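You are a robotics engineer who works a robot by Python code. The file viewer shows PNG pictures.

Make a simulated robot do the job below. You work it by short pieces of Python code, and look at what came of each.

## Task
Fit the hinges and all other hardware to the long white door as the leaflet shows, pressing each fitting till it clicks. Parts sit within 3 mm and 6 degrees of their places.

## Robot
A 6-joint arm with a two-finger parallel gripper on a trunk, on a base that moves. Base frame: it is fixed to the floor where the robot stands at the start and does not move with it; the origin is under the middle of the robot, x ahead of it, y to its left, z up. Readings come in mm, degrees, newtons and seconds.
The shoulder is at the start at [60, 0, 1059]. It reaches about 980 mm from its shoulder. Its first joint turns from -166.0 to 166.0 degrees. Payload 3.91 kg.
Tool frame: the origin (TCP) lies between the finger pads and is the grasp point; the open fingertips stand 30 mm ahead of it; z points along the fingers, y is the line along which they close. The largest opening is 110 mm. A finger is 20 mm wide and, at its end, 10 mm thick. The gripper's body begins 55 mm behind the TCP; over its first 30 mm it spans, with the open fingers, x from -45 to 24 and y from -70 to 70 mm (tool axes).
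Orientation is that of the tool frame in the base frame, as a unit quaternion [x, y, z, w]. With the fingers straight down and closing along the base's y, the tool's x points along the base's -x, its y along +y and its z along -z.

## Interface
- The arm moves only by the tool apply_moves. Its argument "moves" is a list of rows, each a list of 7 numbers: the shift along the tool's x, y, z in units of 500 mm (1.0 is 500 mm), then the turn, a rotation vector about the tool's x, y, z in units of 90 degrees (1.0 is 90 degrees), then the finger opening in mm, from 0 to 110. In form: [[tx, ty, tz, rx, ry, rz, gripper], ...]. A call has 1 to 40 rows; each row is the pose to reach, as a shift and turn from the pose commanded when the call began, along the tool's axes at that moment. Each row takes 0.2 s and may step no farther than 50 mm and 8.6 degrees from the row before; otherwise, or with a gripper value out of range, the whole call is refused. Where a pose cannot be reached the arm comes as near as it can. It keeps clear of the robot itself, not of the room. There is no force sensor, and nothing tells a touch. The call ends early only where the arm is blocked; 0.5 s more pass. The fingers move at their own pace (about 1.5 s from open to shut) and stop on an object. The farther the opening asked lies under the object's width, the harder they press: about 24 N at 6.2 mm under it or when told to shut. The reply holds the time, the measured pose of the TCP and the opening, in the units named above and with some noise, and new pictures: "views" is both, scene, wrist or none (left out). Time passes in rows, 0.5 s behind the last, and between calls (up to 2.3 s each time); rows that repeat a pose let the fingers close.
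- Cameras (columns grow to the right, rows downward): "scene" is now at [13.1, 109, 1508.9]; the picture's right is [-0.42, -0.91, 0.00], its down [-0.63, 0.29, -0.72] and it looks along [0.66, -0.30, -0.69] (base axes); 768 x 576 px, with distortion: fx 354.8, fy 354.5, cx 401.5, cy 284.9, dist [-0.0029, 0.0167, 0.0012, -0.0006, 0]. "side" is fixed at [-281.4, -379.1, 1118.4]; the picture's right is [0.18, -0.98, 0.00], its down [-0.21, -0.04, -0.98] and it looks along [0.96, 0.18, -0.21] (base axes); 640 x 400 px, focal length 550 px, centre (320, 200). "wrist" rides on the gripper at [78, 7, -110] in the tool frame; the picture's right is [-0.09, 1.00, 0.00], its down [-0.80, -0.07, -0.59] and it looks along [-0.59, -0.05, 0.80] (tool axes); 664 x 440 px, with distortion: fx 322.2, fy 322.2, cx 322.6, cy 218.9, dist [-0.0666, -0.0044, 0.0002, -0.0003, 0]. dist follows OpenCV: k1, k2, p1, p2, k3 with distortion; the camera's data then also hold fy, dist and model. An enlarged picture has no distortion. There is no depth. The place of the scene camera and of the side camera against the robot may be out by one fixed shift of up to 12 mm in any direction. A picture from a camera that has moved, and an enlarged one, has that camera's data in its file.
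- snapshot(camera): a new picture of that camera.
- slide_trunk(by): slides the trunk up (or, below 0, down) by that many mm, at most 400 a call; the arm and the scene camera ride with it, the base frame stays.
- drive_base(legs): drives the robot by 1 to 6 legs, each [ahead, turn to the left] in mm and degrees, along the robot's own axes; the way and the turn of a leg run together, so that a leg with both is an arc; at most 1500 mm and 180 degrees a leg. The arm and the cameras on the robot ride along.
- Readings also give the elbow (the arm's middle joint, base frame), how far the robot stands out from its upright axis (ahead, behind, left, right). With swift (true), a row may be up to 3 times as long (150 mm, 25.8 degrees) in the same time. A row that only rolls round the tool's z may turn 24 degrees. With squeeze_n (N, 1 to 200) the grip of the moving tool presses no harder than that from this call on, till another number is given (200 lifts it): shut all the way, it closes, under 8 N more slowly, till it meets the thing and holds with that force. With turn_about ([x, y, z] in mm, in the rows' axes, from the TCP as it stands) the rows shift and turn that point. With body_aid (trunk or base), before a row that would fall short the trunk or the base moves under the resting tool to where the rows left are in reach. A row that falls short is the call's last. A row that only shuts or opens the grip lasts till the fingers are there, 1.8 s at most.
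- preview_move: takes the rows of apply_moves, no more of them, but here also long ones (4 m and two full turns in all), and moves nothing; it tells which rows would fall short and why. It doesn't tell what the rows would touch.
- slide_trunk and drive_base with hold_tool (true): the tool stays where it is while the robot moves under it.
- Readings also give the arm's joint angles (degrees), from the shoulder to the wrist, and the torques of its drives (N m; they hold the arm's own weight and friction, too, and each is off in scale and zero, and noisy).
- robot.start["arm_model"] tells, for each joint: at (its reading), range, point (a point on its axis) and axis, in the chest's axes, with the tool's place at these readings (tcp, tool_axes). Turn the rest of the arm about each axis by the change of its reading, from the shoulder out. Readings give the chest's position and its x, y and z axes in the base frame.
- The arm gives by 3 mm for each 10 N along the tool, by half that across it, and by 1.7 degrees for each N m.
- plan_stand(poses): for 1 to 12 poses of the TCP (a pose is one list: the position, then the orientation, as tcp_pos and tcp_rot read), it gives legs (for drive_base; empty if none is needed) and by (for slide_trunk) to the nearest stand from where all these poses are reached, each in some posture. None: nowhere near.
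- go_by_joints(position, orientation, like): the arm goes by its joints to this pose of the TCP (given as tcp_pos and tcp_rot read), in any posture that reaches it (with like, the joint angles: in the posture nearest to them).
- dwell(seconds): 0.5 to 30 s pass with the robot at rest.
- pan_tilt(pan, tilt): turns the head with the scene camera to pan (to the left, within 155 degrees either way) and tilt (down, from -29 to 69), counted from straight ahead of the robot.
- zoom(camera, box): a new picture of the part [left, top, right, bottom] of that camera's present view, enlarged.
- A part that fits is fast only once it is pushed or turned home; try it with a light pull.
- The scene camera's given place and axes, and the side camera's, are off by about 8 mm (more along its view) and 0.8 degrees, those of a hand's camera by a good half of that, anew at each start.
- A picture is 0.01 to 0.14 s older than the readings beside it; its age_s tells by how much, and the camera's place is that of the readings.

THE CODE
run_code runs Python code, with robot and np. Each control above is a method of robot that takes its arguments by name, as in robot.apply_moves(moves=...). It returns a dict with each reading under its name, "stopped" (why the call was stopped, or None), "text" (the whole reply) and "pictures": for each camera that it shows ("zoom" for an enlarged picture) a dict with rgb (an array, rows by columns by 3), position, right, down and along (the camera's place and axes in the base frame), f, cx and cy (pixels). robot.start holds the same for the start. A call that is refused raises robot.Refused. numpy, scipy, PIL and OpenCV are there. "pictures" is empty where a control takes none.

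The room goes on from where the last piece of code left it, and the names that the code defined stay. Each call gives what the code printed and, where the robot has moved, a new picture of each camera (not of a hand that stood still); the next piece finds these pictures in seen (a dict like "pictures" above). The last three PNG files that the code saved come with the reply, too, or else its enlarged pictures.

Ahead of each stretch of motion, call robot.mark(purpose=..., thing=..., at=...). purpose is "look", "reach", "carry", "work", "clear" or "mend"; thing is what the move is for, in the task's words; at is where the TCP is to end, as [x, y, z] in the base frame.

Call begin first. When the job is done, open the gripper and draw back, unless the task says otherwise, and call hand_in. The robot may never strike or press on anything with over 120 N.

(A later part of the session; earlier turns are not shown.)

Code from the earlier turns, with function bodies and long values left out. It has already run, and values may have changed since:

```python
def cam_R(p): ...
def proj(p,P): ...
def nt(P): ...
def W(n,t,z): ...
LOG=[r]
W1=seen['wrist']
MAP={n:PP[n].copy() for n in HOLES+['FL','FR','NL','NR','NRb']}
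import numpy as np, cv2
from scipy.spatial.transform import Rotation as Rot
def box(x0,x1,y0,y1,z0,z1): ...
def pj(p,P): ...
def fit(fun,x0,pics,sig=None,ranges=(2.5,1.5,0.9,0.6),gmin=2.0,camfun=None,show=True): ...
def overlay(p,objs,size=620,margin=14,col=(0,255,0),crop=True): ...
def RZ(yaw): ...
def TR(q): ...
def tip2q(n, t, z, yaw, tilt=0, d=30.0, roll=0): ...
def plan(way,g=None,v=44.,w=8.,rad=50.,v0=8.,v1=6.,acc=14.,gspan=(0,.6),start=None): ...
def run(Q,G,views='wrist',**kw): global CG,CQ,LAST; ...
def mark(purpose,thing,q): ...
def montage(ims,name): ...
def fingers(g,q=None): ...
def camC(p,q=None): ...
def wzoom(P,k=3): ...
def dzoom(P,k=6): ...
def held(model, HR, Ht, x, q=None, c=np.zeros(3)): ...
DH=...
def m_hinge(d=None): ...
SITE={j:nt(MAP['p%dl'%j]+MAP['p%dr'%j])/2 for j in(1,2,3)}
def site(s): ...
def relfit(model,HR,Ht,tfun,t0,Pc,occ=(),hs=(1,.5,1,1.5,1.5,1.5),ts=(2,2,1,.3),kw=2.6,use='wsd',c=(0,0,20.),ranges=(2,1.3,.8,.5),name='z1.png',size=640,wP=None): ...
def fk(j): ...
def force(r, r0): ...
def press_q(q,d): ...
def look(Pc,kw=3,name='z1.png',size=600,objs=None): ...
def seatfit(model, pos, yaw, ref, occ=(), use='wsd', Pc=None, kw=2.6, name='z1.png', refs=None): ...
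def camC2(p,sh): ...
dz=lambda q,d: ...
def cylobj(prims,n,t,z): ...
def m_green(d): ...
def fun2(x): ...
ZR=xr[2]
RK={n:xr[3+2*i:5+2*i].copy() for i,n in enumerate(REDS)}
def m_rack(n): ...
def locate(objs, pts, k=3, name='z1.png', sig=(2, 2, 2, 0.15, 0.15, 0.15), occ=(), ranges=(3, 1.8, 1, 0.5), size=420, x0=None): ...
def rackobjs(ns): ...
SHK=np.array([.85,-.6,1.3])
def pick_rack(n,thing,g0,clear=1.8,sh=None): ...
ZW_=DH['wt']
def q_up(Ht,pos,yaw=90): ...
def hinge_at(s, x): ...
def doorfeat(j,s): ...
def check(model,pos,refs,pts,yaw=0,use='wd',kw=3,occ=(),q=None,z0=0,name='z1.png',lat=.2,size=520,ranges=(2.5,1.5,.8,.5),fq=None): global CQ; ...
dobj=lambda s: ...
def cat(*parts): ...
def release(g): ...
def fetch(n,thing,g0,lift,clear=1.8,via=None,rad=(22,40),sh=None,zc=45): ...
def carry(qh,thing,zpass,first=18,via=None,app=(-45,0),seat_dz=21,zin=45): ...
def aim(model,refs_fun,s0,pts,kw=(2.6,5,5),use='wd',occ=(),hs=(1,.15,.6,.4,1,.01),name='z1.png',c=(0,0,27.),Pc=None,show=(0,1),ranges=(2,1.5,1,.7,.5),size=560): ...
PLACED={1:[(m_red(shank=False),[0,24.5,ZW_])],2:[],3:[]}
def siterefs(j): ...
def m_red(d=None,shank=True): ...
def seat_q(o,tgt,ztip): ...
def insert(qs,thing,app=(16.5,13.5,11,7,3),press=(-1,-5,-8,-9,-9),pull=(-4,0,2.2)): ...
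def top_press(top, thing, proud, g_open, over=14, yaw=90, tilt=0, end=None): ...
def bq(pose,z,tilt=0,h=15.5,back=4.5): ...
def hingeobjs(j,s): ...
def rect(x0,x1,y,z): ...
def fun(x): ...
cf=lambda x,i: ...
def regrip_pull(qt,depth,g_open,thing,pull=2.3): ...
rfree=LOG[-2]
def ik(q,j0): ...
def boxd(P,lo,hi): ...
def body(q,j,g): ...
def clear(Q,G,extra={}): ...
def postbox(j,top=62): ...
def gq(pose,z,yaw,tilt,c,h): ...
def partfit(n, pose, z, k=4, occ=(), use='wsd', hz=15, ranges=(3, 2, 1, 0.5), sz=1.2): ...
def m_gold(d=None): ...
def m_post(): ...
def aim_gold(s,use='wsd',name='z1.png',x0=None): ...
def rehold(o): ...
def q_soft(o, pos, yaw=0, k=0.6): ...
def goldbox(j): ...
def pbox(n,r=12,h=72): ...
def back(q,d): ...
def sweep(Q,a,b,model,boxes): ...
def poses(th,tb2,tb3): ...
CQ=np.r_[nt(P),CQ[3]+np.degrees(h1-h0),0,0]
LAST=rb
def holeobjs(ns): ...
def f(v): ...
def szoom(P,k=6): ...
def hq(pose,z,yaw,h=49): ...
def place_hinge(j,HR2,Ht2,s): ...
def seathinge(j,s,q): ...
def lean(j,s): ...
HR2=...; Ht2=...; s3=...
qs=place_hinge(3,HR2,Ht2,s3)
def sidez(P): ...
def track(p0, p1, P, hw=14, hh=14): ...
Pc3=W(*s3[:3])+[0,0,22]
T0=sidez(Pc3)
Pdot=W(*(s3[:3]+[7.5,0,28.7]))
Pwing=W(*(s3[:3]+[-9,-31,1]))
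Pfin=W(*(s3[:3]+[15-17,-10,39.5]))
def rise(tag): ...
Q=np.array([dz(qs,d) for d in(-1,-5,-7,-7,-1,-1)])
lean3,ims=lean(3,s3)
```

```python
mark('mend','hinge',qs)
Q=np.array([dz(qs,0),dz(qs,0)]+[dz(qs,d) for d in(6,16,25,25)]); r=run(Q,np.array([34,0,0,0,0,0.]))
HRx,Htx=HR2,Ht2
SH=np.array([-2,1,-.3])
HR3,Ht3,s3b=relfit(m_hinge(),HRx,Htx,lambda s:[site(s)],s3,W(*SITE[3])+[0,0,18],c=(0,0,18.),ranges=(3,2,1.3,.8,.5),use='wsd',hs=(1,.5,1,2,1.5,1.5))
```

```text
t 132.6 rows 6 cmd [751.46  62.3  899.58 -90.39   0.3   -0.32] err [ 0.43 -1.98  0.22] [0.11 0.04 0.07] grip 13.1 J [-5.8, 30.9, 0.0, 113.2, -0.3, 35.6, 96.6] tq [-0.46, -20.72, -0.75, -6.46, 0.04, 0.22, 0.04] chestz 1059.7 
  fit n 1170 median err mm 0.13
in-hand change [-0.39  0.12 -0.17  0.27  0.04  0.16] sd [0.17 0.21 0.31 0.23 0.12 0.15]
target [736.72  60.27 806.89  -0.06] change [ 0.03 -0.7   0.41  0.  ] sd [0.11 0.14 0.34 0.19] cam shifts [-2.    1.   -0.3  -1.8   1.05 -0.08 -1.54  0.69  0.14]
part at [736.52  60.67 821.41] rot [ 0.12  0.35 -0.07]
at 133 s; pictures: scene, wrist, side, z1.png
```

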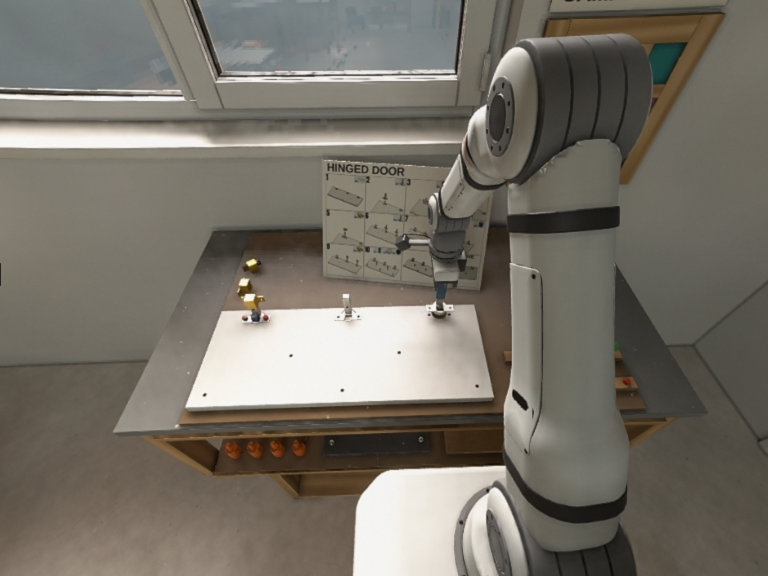

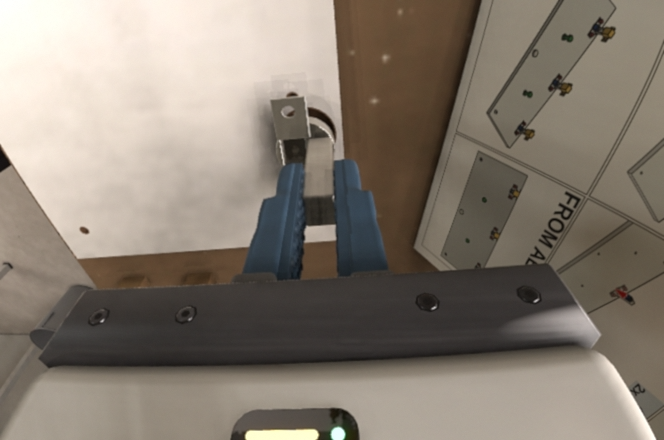

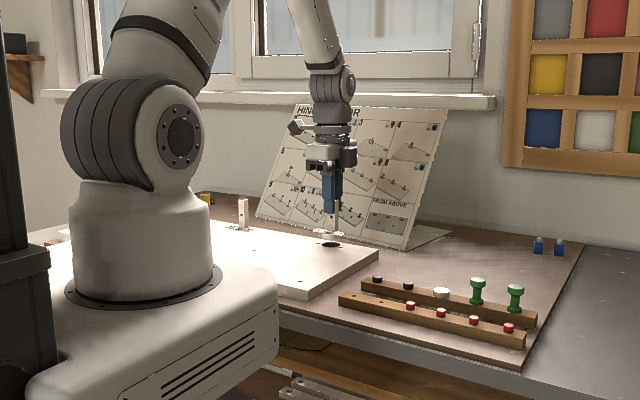

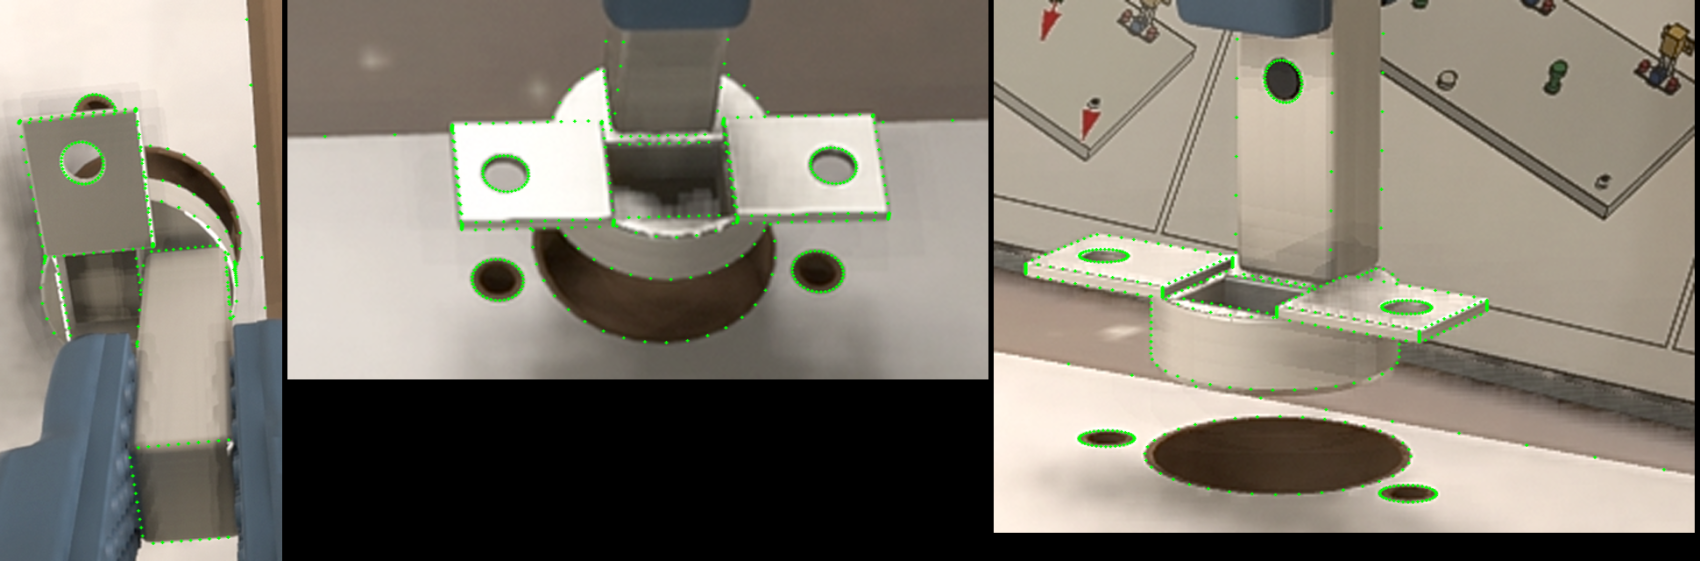

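```python
s3=s3b.copy(); SS=[-1.8,1.05,-.08]; SD=[-1.54,.69,.14]
qs=place_hinge(3,HR3,Ht3,s3)
x=seathinge(3,s3,qs)
mark('clear','hinge',dz(qs,-1))
r=run(np.array([dz(qs,-1),dz(qs,-1)]),np.array([0,34.]),views='none')
lean3,ims=lean(3,s3); lean2,ims2=lean(2,SITE[2]+[-1.7,1.2,0]); montage(ims+ims2,'z2.png')
```

```text
[ -0.18  -0.26 -24.76   0.05   0.09  -0.28]
t 134.5 rows 9 cmd [751.27  62.04 867.82 -90.34   0.4   -0.6 ] err [ 2.36 -1.25  7.18] [0.21 0.32 0.01] grip 13.1 J [-5.8, 33.9, 0.0, 113.2, -0.4, 32.6, 96.6] tq [-0.27, -13.79, -1.3, -2.83, 0.16, -0.15, 0.05] chestz 1059.4 
force [14.2 15.5]
  fit n 985 median err mm 0.14
part off [0.26 0.31 0.11] sd z 0.16 rot [ 0.15 -0.07 -0.08] hand shift [0.22 0.52 0.27] [0.21 0.08 0.  ]
t 135.4 rows 2 cmd [751.27  62.04 873.82 -90.34   0.4   -0.6 ] err [ 0.05 -2.48  0.38] [0.21 0.32 0.01] grip 34.3 J [-5.9, 33.7, 0.0, 113.6, -0.4, 32.5, 96.7] tq [-0.6, -20.8, -1.29, -6.33, 0.03, 0.12, 0.07] chestz 1057.6 
  fit n 765 median err mm 0.15
hinge 3 [ 0.39  0.32  0.54  0.17  3.07 -0.29]
  fit n 935 median err mm 0.15
hinge 2 [ 0.05 -0.31 -0.03  0.19  0.16  0.69]
at 135 s; pictures: scene, wrist, side, z1.png, z2.png
```

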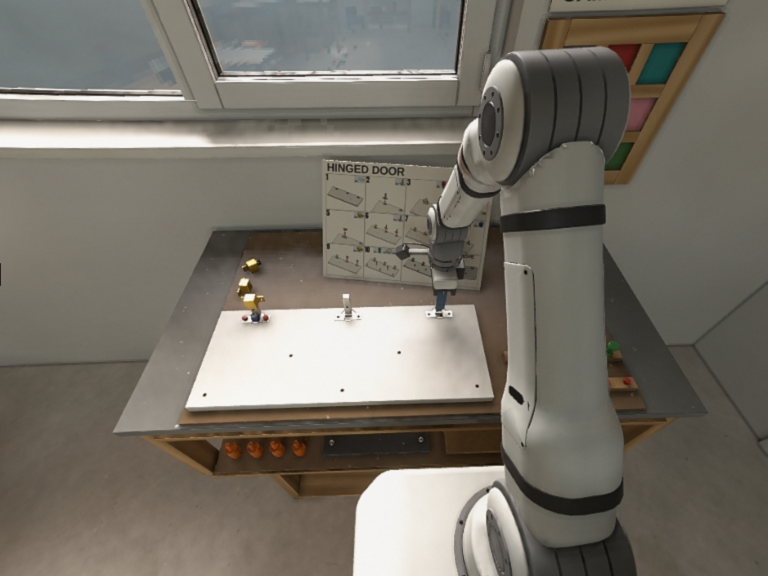

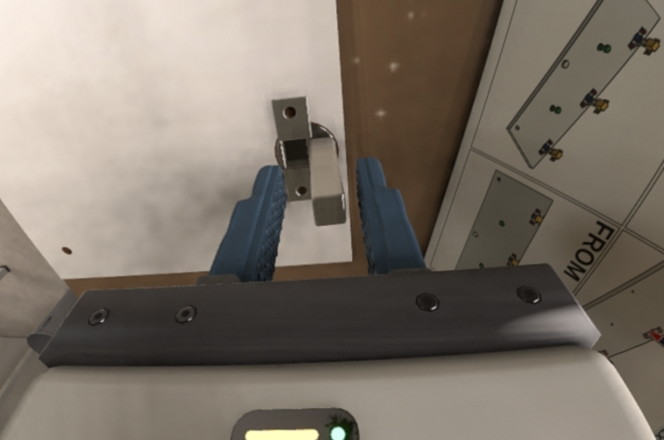

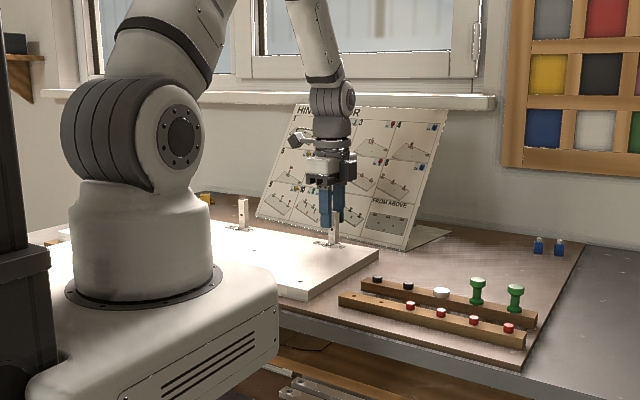

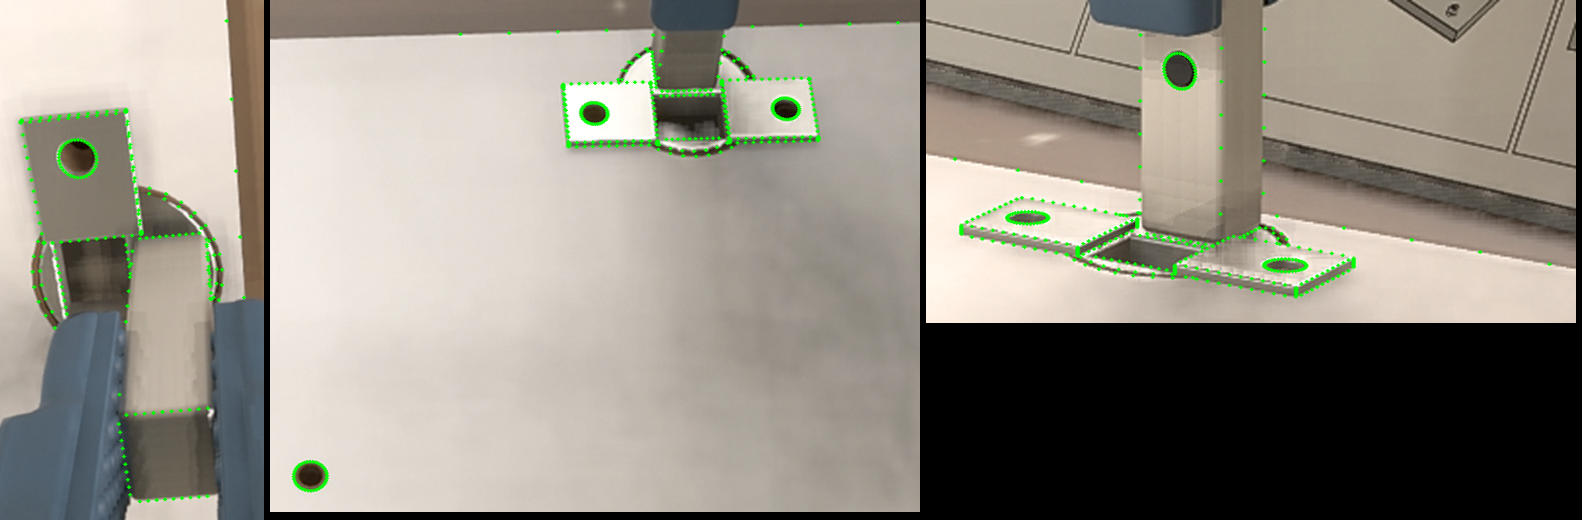

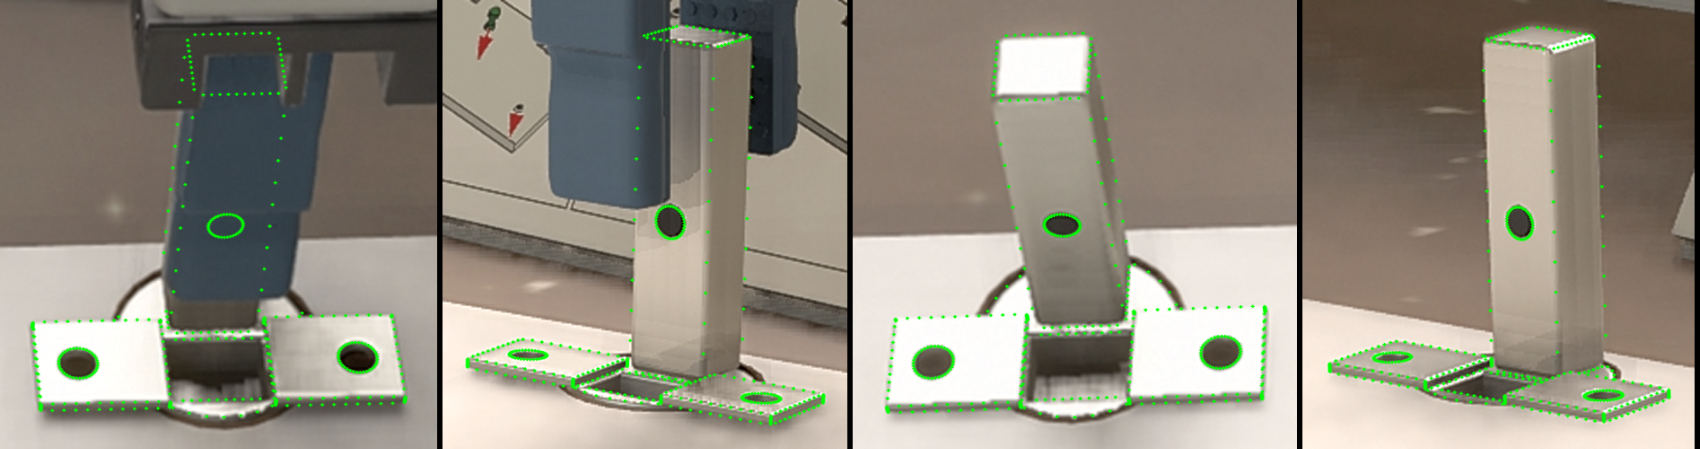

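```python
YW=-90.
def pick_rack(n,thing,g0,clear=1.8,sh=None):
    base=np.r_[RK[n],ZR]+(SHK if sh is None else sh); return base,tip2q(*(base+[0,0,clear]),YW)
SHK=np.array([-1.2,1.0,.5])
base,qg=pick_rack('R3','red pin',24); qh=dz(qg,20)
mark('reach','red pin',qg)
way=[dz(qs,46),dz(qg,60)+[25,25,0,0,0,0],qh]
Q,G=plan(way,24,rad=[14,45],v1=4,gspan=(.45,.9)); clear(Q,G,{'post3':postbox(3)})
r=run(Q,G)
sh=locate(rackobjs(['R3','R4','K1','K2','Wh']),[W(551,-200,808),W(621,-125,808),W(621,-185,808)],k=3.2,x0=SHK)
```

```text
11 rows {'leaf': (80, 'finger', 0), 'sill': (232, 'hand', 1), 'wall': (266, 'hand', 0), 'door': (18, 'finger', 10), 'post3': (6, 'finger', 0)} 
Jmin [ -5.97  19.51   0.   113.39  -0.83  16.36  55.42] Jmax [ 34.68  32.07   0.   138.66  -0.    37.18  97.08] max step [6.52 3.19 0.   4.94 0.14 3.37 6.64]
t 138.3 rows 11 cmd [ 550.31 -182.76  855.99  -90.      0.      0.  ] err [ 0.84 -1.1  -0.99] [ 0.19 -0.13 -0.  ] grip 24.2 J [34.9, 25.1, 0.0, 138.7, 0.9, 16.3, 54.3] tq [-0.13, -16.06, -1.62, -4.22, 0.16, 0.15, 0.02] chestz 1057.6 
  fit n 332 median err mm 0.1
shift [-0.84  0.5   0.81] rot [-0.14 -0.08  0.11] sd [0.07 0.08 0.14]
at 138 s; pictures: scene, wrist, side, z1.png
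```

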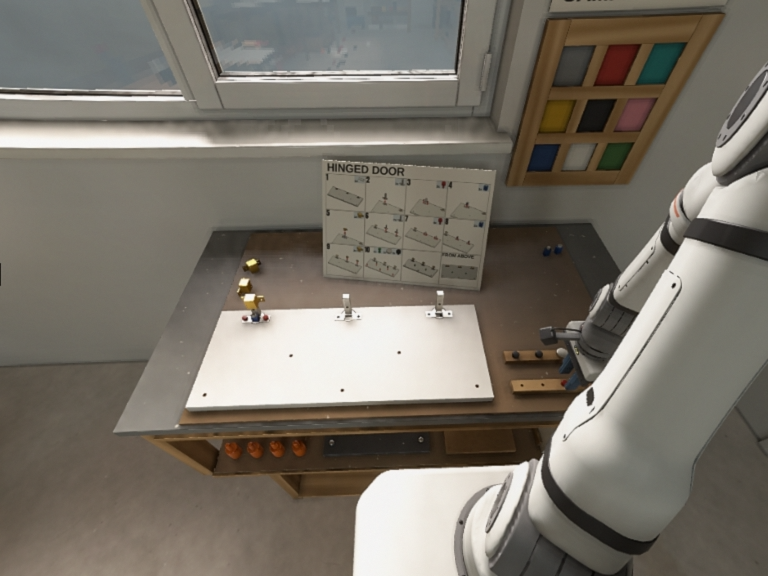

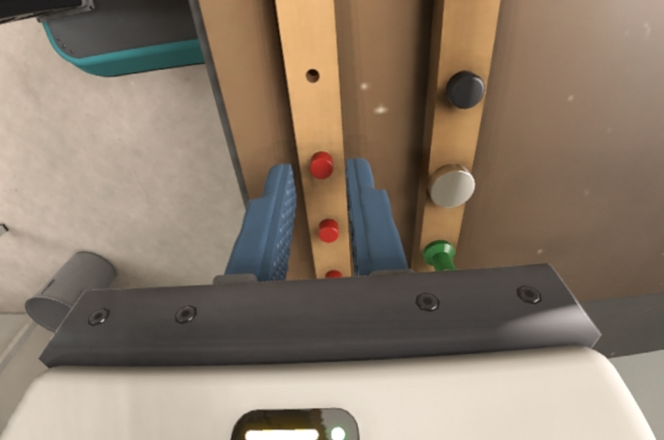

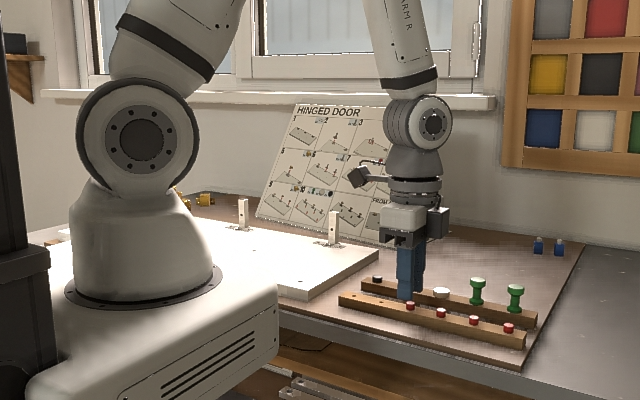

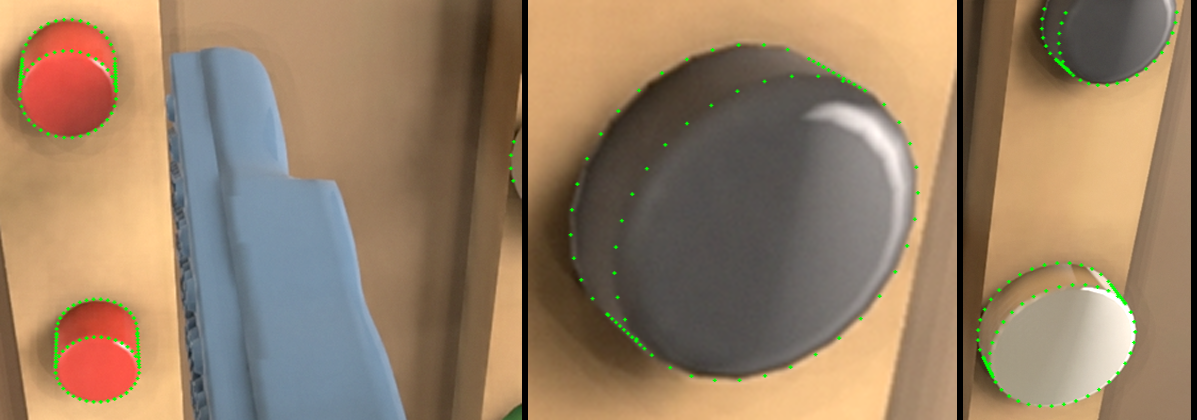

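```python
SHK=np.array([-.85,.5,.95])
base,qg=pick_rack('R3','red pin',24)
Q,G=plan([qg],24,v=14,v0=6,v1=2); r=run(*cat((Q,G),([qg],[0])),views='none')
R=TR(qg)[1]; HR,Ht=R.T@RZ(0),R.T@(W(*base)-TR(qg)[0])
SC={2:SITE[2]+[-1.8,.6,0],3:s3[:3].copy()}; LEAN={2:np.array([0,-.3,0,0,0,.5]),3:np.array([.4,.3,.55,0,3.3,-.2])}
REFH={2:['kL','kR'],3:['kR','bR']}
def carry_pin(j,side):
    hole=SC[j]+[0,24.5*side,ZW_]; qh=q_up(Ht,hole+[0,0,20],YW)
    return carry(qh,'red pin',CQ[2]+45,seat_dz=20,zin=32,app=(-42,-8))
def aim_pin(j,side,name='z1.png'):
    global SS,SD
    s0=SC[j]; hole=s0+[0,24.5*side,ZW_]; Pc=W(*s0)+[0,0,18]; oc=[fingers(LAST['gripper_width']),dobj(s0)]
    pl=[wzoom(W(*s0)+[0,0,12],2.4),wzoom(W(*hole)+[0,0,14],5)]; b=camC(W1)
    for n in('kL','kR','bR','cap'):
        c=cam_R(b)@(MAP[n]-b['position']); u,v=proj(b,MAP[n])[0]
        if c[2]>50 and np.hypot(*c[:2])/c[2]<1.3 and 10<u<654 and 10<v<255: pl.append(wzoom(MAP[n],5))
    kind=[0]*len(pl)+[1,2]; pl+=[szoom(Pc),dzoom(Pc)]; pl=[dict(p,occ=oc) for p in pl]
    def fun(x):
        dR=Rot.from_rotvec(W(*np.radians(x[21:24]))).as_matrix(); C=W(*x[6:9])
        refs=[hinge_at(x[6:9],x[9:15]),doorfeat(j,x[6:9])]+[(m,RZ(0),W(*(x[6:9]+o))) for m,o in PLACED[j]]
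        return [held(m_red(),HR,Ht,x[:6],c=np.array([0,0,27.]))]+[(m,dR@R,dR@(t-C)+C) for m,R,t in refs]
    cf=lambda x,i:pl[i] if kind[i]==0 else dict(pl[i],position=pl[i]['position']+W(*x[12+3*kind[i]:15+3*kind[i]]))
    ls=[.6,.4,.6,.4,3,.7] if not PLACED[j] else [.3,.3,.1,.2,.5,.5]
    x,sd=fit(fun,np.r_[np.zeros(6),s0,LEAN[j],SS,SD,0,0,0],pl,[1,.15,.6,.4,.8,.01]+[2]*3+ls+[2]*6+[.15]*3,camfun=cf,ranges=(2.5,1.8,1.2,.8,.5))
    SC[j]=x[6:9].copy(); LEAN[j]=x[9:15].copy(); SS=list(x[15:18]); SD=list(x[18:21]); o=fun(x)[0]
    _,Rh,th=fun(x)[1]; wh=nt(th+Rh@np.array([0,24.5*side,DH['ch']+DH['wt']]))-(SC[j]+[0,24.5*side,0])
    print('pin',x[:6],'\nsite',x[6:9],'change',x[6:9]-s0,'sd',sd[6:9],'\nhinge',x[9:15],'wing hole off',wh,'cams',x[15:])
    montage([overlay(cf(x,i),fun(x)[:2]+fun(x)[3:],600) for i in (0,1,len(pl)-2,len(pl)-1)],name)
    seat=SC[j]+[0,24.5*side,ZW_]; qs=seat_q(o,seat+np.r_[wh[:2]*.3,0],-9); print('correction',qs-CQ); return seat,qs
r=carry_pin(2,-1)
seat,qs=aim_pin(2,-1)
```

```text
t 140.0 rows 3 cmd [ 550.66 -183.26  836.44  -90.      0.      0.  ] err [ 0.16 -1.38  0.26] [ 0.41 -0.    0.09] grip 10.6 J [34.9, 28.4, 0.0, 138.5, 1.0, 13.3, 54.1] tq [0.11, -16.83, -1.38, -3.91, 0.15, 0.29, 0.08] chestz 1057.6 
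t 143.7 rows 16 cmd [736.32 255.86 860.36 -90.     0.     0.  ] err [-0.32 -2.17  0.94] [ 0.41 -0.    0.09] grip 10.6 J [-27.2, 39.0, 0.0, 105.5, 0.5, 35.4, 116.8] tq [0.01, -23.42, -0.61, -6.29, -0.04, 0.07, 0.0] chestz 1057.7 
  fit n 963 median err mm 0.17
pin [-0.05  0.01  0.3   0.01 -0.57 -0.  ] 
site [738.48 279.96 805.79] change [ 2.16 -0.4  -0.97] sd [0.19 0.4  0.53] 
hinge [-0.29 -0.32 -0.02 -0.22 -0.14  0.2 ] wing hole off [-0.22 -0.31  1.89] cams [-1.39  0.52  0.37 -0.21 -0.08 -0.75 -0.03  0.   -0.03]
correction [  2.09  -0.3  -20.67   0.     0.     0.  ]
at 144 s; pictures: scene, wrist, side, z1.png
```

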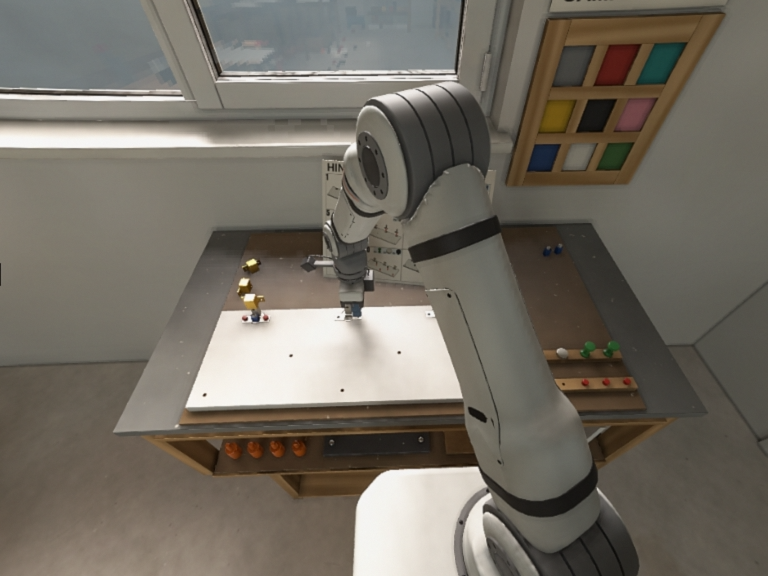

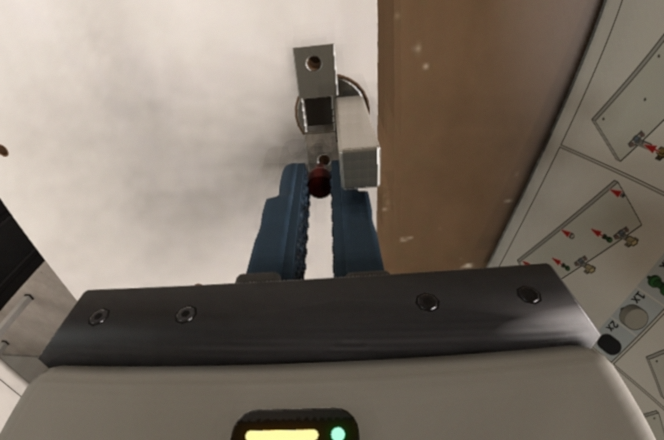

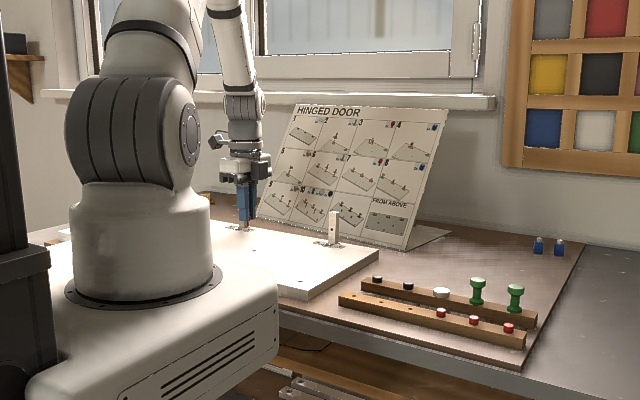

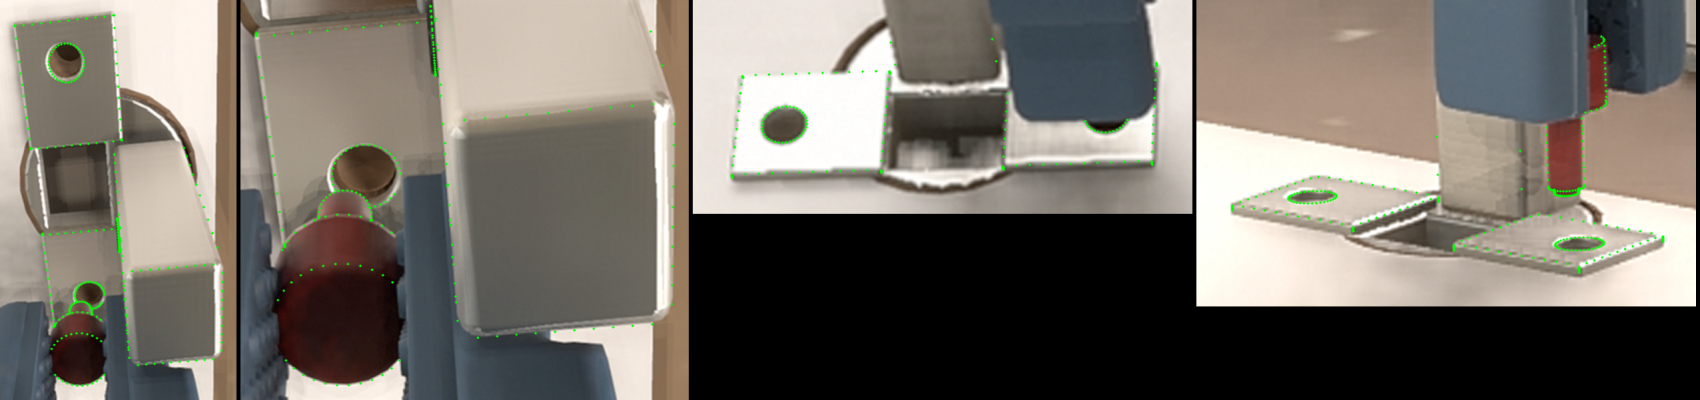

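```python
dobj=lambda s:([box(-212,28.0,-600,600,-18,-1.6)],RZ(0),W(*s[:3]))
seat,qs=aim_pin(2,-1)
```

```text
fit n 1476 median err mm 0.14
pin [-0.03  0.01  0.28  0.04 -0.45  0.  ] 
site [738.32 280.12 805.82] change [-0.16  0.16  0.04] sd [0.11 0.15 0.25] 
hinge [-0.27 -0.39  0.07 -0.11  0.02  0.5 ] wing hole off [-0.06 -0.39  1.93] cams [-0.34  0.86 -0.95 -0.02  0.11 -0.77 -0.02 -0.01 -0.01]
correction [  1.97  -0.21 -20.65   0.     0.     0.  ]
at 144 s; pictures: z1.png
```

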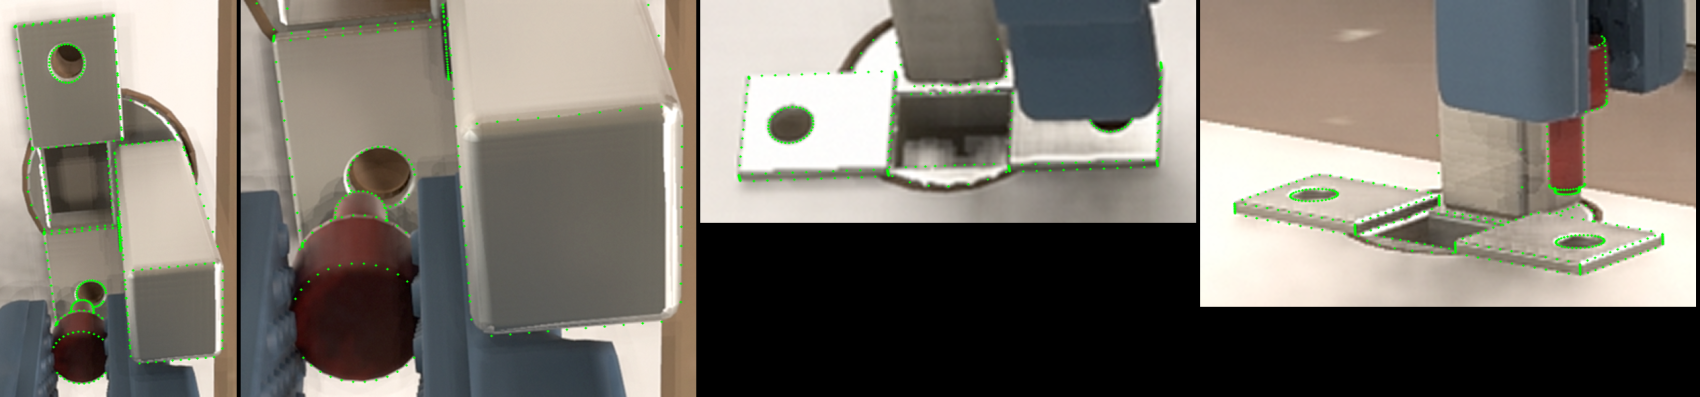

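```python
def push_pin(j,side,seat,qs):
    mark('work','red pin',qs); r0=LAST
    Q=np.array([dz(qs,d) for d in(17,14,11,7.5,3.5,-.5,-4,-6.5,-7.5)]); r=run(Q,np.zeros(len(Q))); print('force',force(r,r0))
    return chk_pin(j,side,seat,qs,2)
def chk_pin(j,side,seat,q,z0,name='z1.png'):
    s=SC[j]; return check(m_red(shank=False),seat,siterefs(j)(s),[W(*s)+[0,0,8]],q=q,occ=[dobj(s)],z0=z0,use='wsd',kw=2.6,ranges=(3.5,2.2,1.3,.8,.5),name=name)
x=push_pin(2,-1,seat,qs)
```

```text
t 145.7 rows 9 cmd [738.3  255.65 832.21 -90.     0.     0.  ] err [ 0.17 -1.95  8.39] [ 0.22  0.12 -0.  ] grip 11.1 J [-27.1, 41.8, 0.0, 104.8, 0.6, 33.5, 116.6] tq [0.73, -16.73, -0.6, -4.75, -0.27, -1.01, 0.09] chestz 1059.4 
force [12.6  6.6]
  fit n 825 median err mm 0.21
part off [-0.26  0.03  2.9 ] sd z 0.29 rot [-0.26 -0.39 -0.  ] hand shift [-0.42  0.49 -0.38] [ 0.28 -1.46 -0.34]
at 146 s; pictures: scene, wrist, side, z1.png
```

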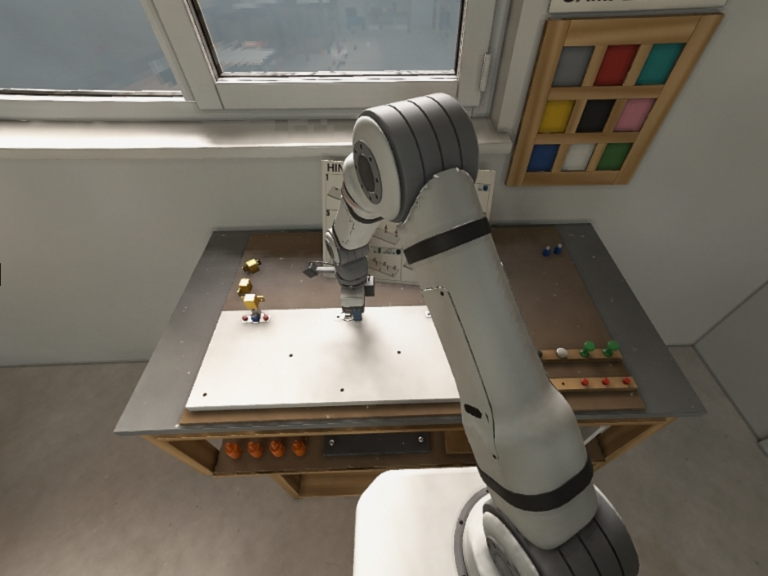

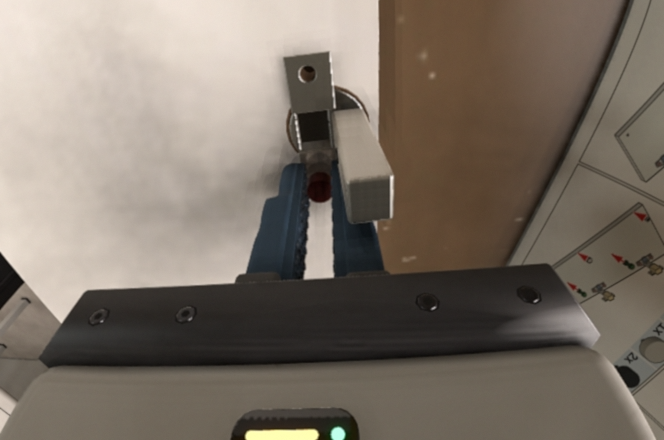

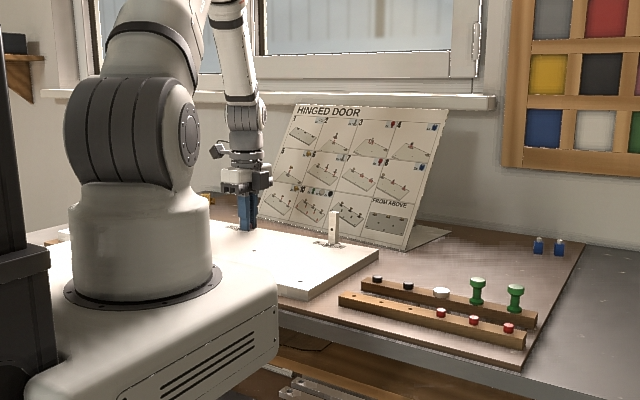

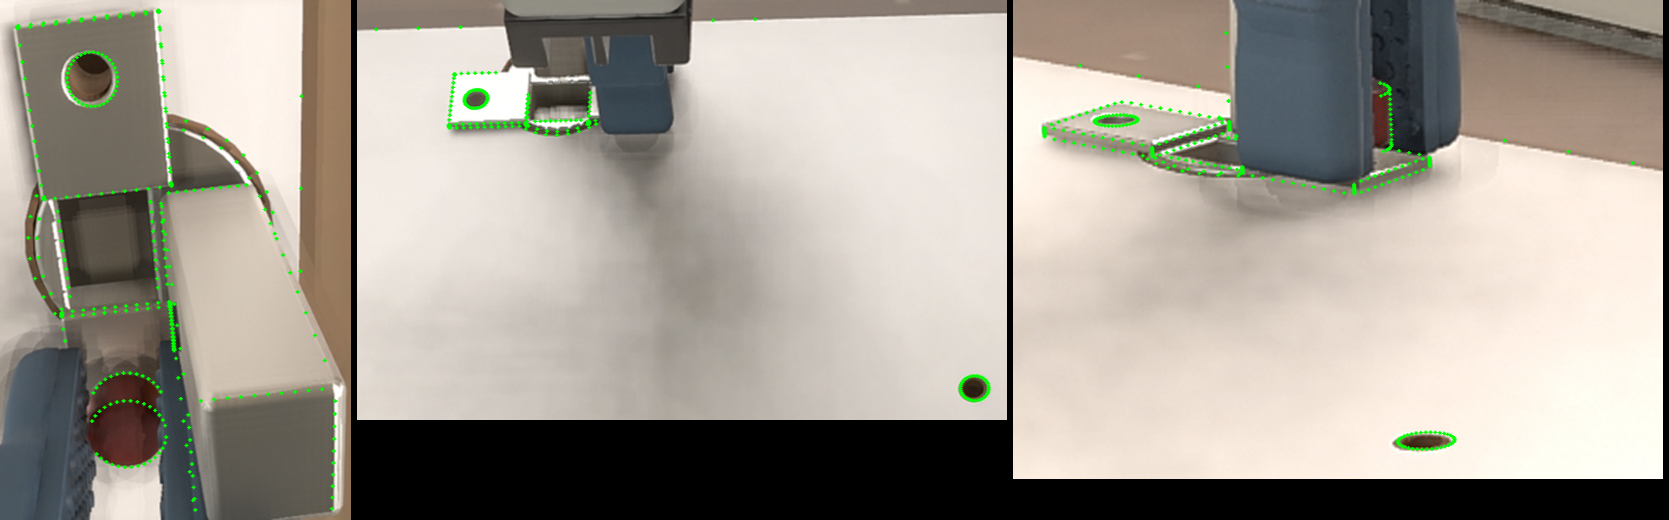

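```python
def home(top,thing,proud,g_open,depth,relax=None,over=15,yaw=None,pull=2.3,g2=None,tilt=0):
    """let go, press the part home with shut fingertips; returns after the press"""
    qt=tip2q(*top,YW if yaw is None else yaw,tilt); mark('work',thing,qt); r0=rfree
    Q=[];G=[]
    q0=CQ.copy() if relax is None else relax
    if relax is not None: Q.append(q0);G.append(0)
    Q.append(q0);G.append(g_open)
    up=dz(qt,proud+2.5); Q1,G1=plan([up],g_open,v=14,v0=7,v1=5,start=q0); Q+=list(Q1);G+=[g_open]*len(Q1)
    Q.append(up);G.append(0)
    for d in list(np.arange(proud-2,-over+1.5,-4.5))+[-over,-over]: Q.append(dz(qt,d));G.append(0)
    r=run(np.array(Q),np.array(G,float)); print('force',force(r,r0)); return qt
rfree=LOG[-2]
qt=home(seat+[0,0,9],'red pin',3.2,18,6.5,relax=dz(qs,-.5))
x=chk_pin(2,-1,seat,qt,0,'z2.png')
if abs(x[2])<.6:
    r=regrip_pull(qt,6.5,18,'red pin'); print('force',force(r,rfree)); x=chk_pin(2,-1,seat,dz(qt,-5.5),.5)
```

```text
t 149.0 rows 11 cmd [738.32 255.62 831.62 -90.     0.     0.  ] err [-0.15 -0.33 16.18] [ 0.44 -0.16  0.09] grip 0.1 J [-27.1, 41.0, 0.0, 104.8, 0.5, 34.0, 116.7] tq [-0.26, -6.37, -1.18, -0.52, 0.05, -0.93, 0.06] chestz 1058.8 
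force [32.1 24.1]
  fit n 933 median err mm 0.16
part off [-0.12  0.16  0.01] sd z 0.21 rot [-0.04 -0.   -0.  ] hand shift [0.24 0.37 1.06] [ 0.21 -0.33 -0.62]
t 151.2 rows 6 cmd [738.32 255.62 842.42 -90.     0.     0.  ] err [ 0.42 -1.5  -2.02] [0.22 0.12 0.09] grip 10.5 J [-27.1, 41.4, 0.0, 105.0, 0.7, 33.7, 116.5] tq [0.76, -26.45, -0.69, -8.13, 0.01, -0.3, 0.02] chestz 1058.9 
force [-5.7 -7.8]
  fit n 797 median err mm 0.13
part off [-0.11  0.04 -0.71] sd z 0.41 rot [-0.04 -0.12 -0.  ] hand shift [-0.37  0.45 -0.53] [ 0.08  0.04 -0.62]
at 151 s; pictures: scene, wrist, side, z2.png, z1.png
```

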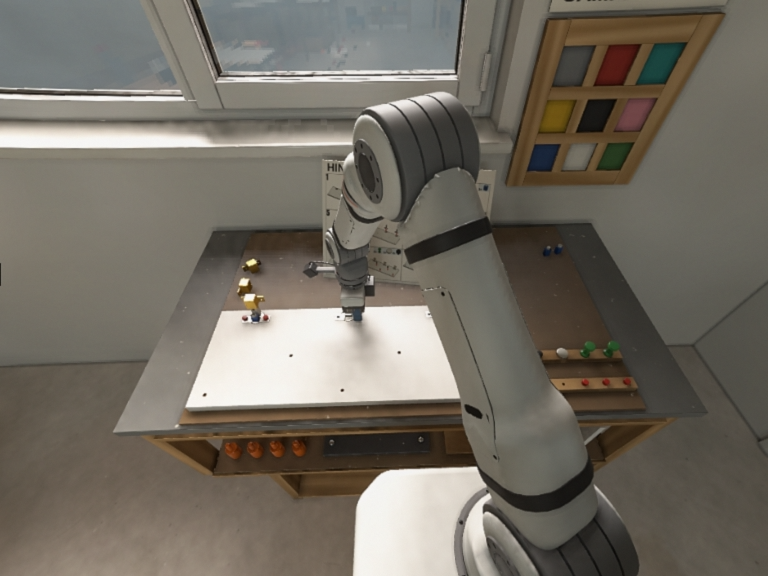

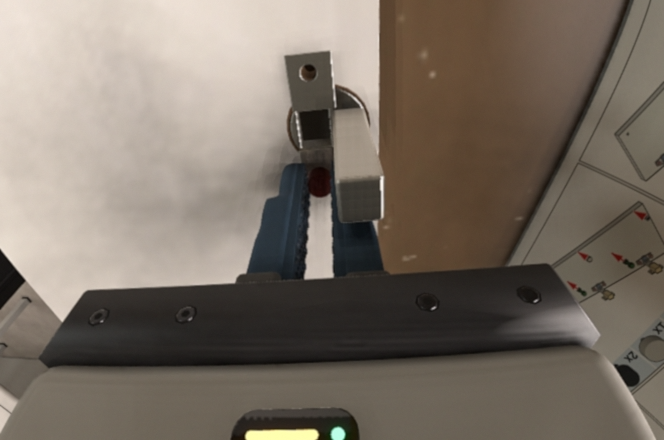

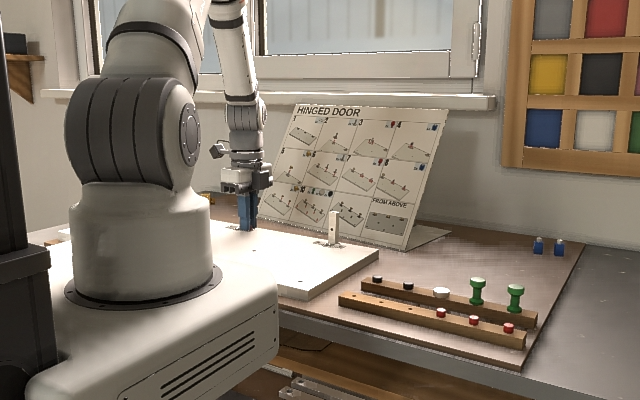

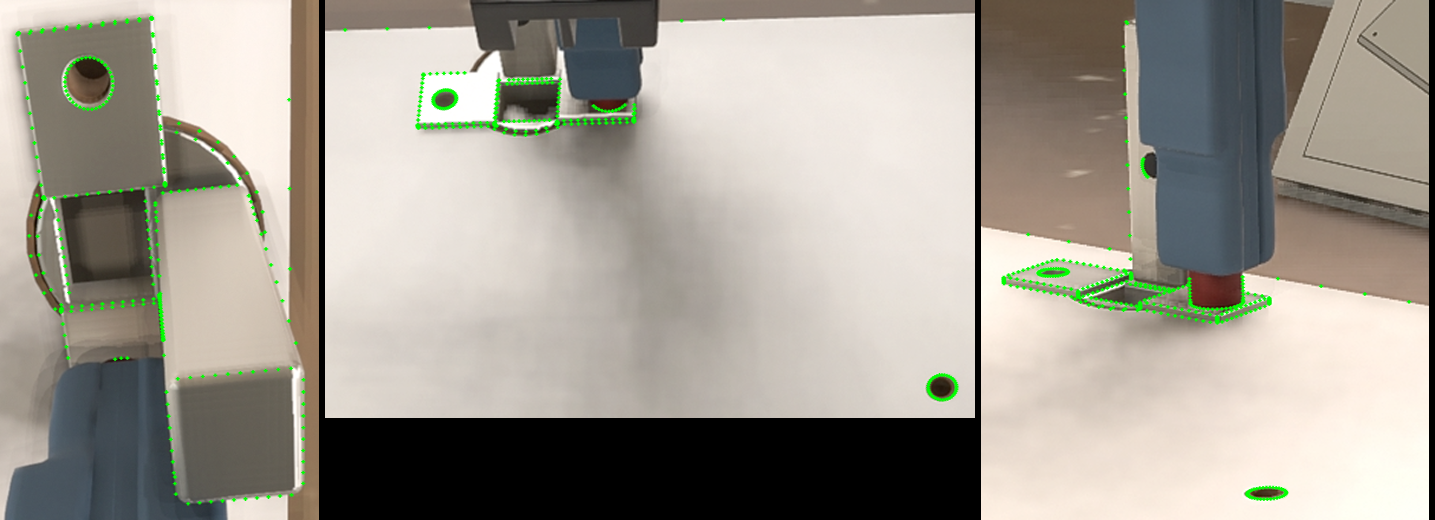

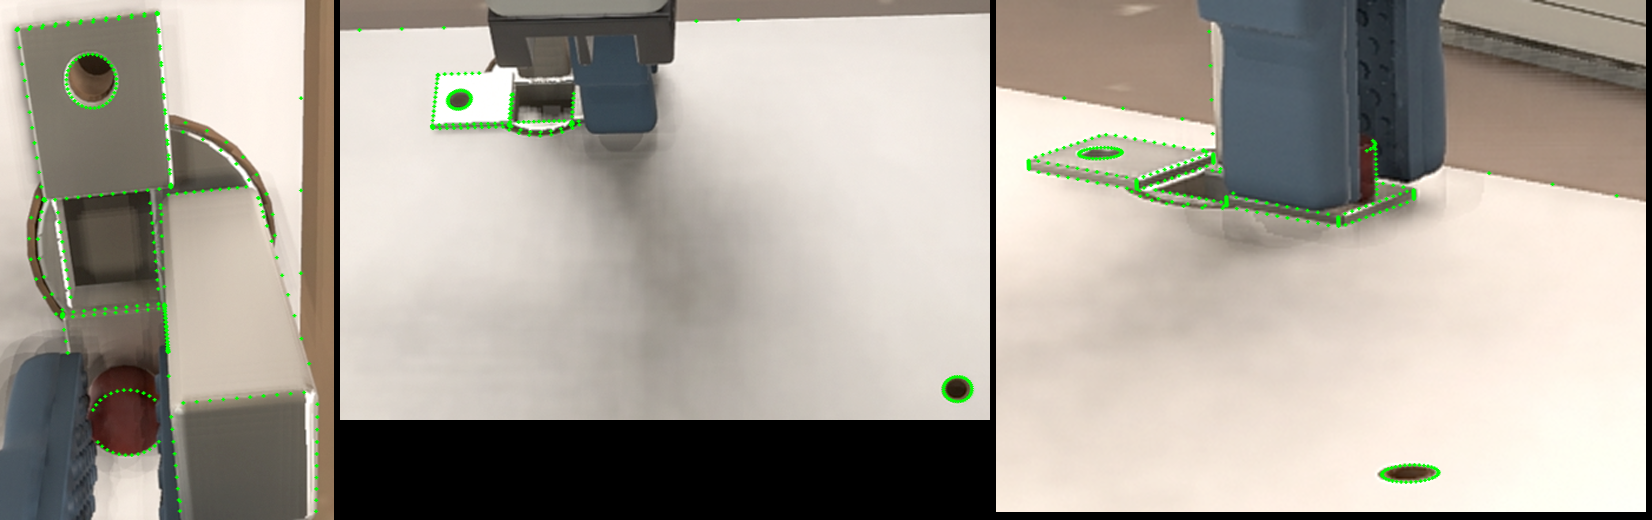

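```python
PLACED[2].append((m_red(shank=False),[0,-24.5,ZW_])); LEAN[2][[2,3,4]]=0
def leave_fetch(n,thing,g_rel,g0,prev,clear_=1.8,lift=24,out=(-48,-12,42),zc=42,extra={}):
    mark('clear',prev,dz(CQ,lift)); release(g_rel)
    base,qg=pick_rack(n,thing,g0,clear_); mark('reach',thing,qg)
    way=[dz(CQ,lift),CQ+np.r_[out,0,0,0],dz(qg,zc),qg]
    Q,G=plan(way,g0,rad=[12,40,22],v1=2.5,acc=12); clear(Q,G,extra)
    r=run(*cat((Q,G),([qg],[0])),views='none'); R=TR(qg)[1]; return R.T@RZ(0),R.T@(W(*base)-TR(qg)[0])
POSTS=lambda:{'p%d'%j:postbox(j,66) for j in(1,2,3)}
HR,Ht=leave_fetch('R4','red pin',20,24,'red pin',extra=POSTS())
r=carry_pin(2,1)
seat,qs=aim_pin(2,1)
```

```text
t 152.0 rows 1 cmd [738.32 255.62 842.42 -90.     0.     0.  ] err [ 1.18 -0.99  1.68] [0.29 0.22 0.09] grip 19.9 J [-27.0, 41.2, 0.0, 104.8, 0.7, 34.1, 116.5] tq [0.04, -23.17, -1.47, -6.2, 0.05, 0.12, 0.14] chestz 1059.0 
17 rows {'leaf': (105, 'hand', 0), 'sill': (256, 'hand', 0), 'wall': (279, 'hand', 0), 'door': (-1, 'finger', 16), 'p1': (158, 'cam', 0), 'p2': (4, 'finger', 0), 'p3': (72, 'hand', 6)} 
Jmin [-27.63  20.7    0.   104.83  -0.01  16.07  49.77] Jmax [ 40.32  39.94   0.   139.14   0.01  35.46 117.71] max step [7.1  4.18 0.   6.33 0.   2.91 7.09]
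t 156.3 rows 18 cmd [ 550.67 -227.34  836.44  -90.      0.      0.  ] err [-0.23 -0.95  0.46] [0.16 0.03 0.25] grip 10.7 J [40.4, 29.9, 0.0, 134.0, 0.3, 16.3, 49.3] tq [-0.27, -17.43, -0.98, -4.14, 0.02, 0.19, 0.09] chestz 1059.0 
t 160.3 rows 18 cmd [738.32 304.62 859.42 -90.     0.     0.  ] err [ 0.54 -1.03 -0.32] [ 0.13  0.19 -0.  ] grip 10.7 J [-31.7, 41.8, 0.0, 99.8, 0.4, 38.4, 121.4] tq [-0.25, -24.46, -0.7, -6.94, 0.02, 0.17, 0.13] chestz 1059.0 
  fit n 1526 median err mm 0.15
pin [ 0.43 -0.05  0.88  0.09 -0.97  0.  ] 
site [738.49 279.83 806.5 ] change [ 0.17 -0.3   0.68] sd [0.07 0.13 0.18] 
hinge [ 0.14 -0.46  0.06  0.13  0.17  1.08] wing hole off [-0.28 -0.46  1.86] cams [ 0.01  0.7  -0.89  0.21  0.23 -0.26 -0.12 -0.14 -0.12]
correction [  0.16  -0.63 -18.45   0.     0.     0.  ]
at 160 s; pictures: scene, wrist, side, z1.png
```

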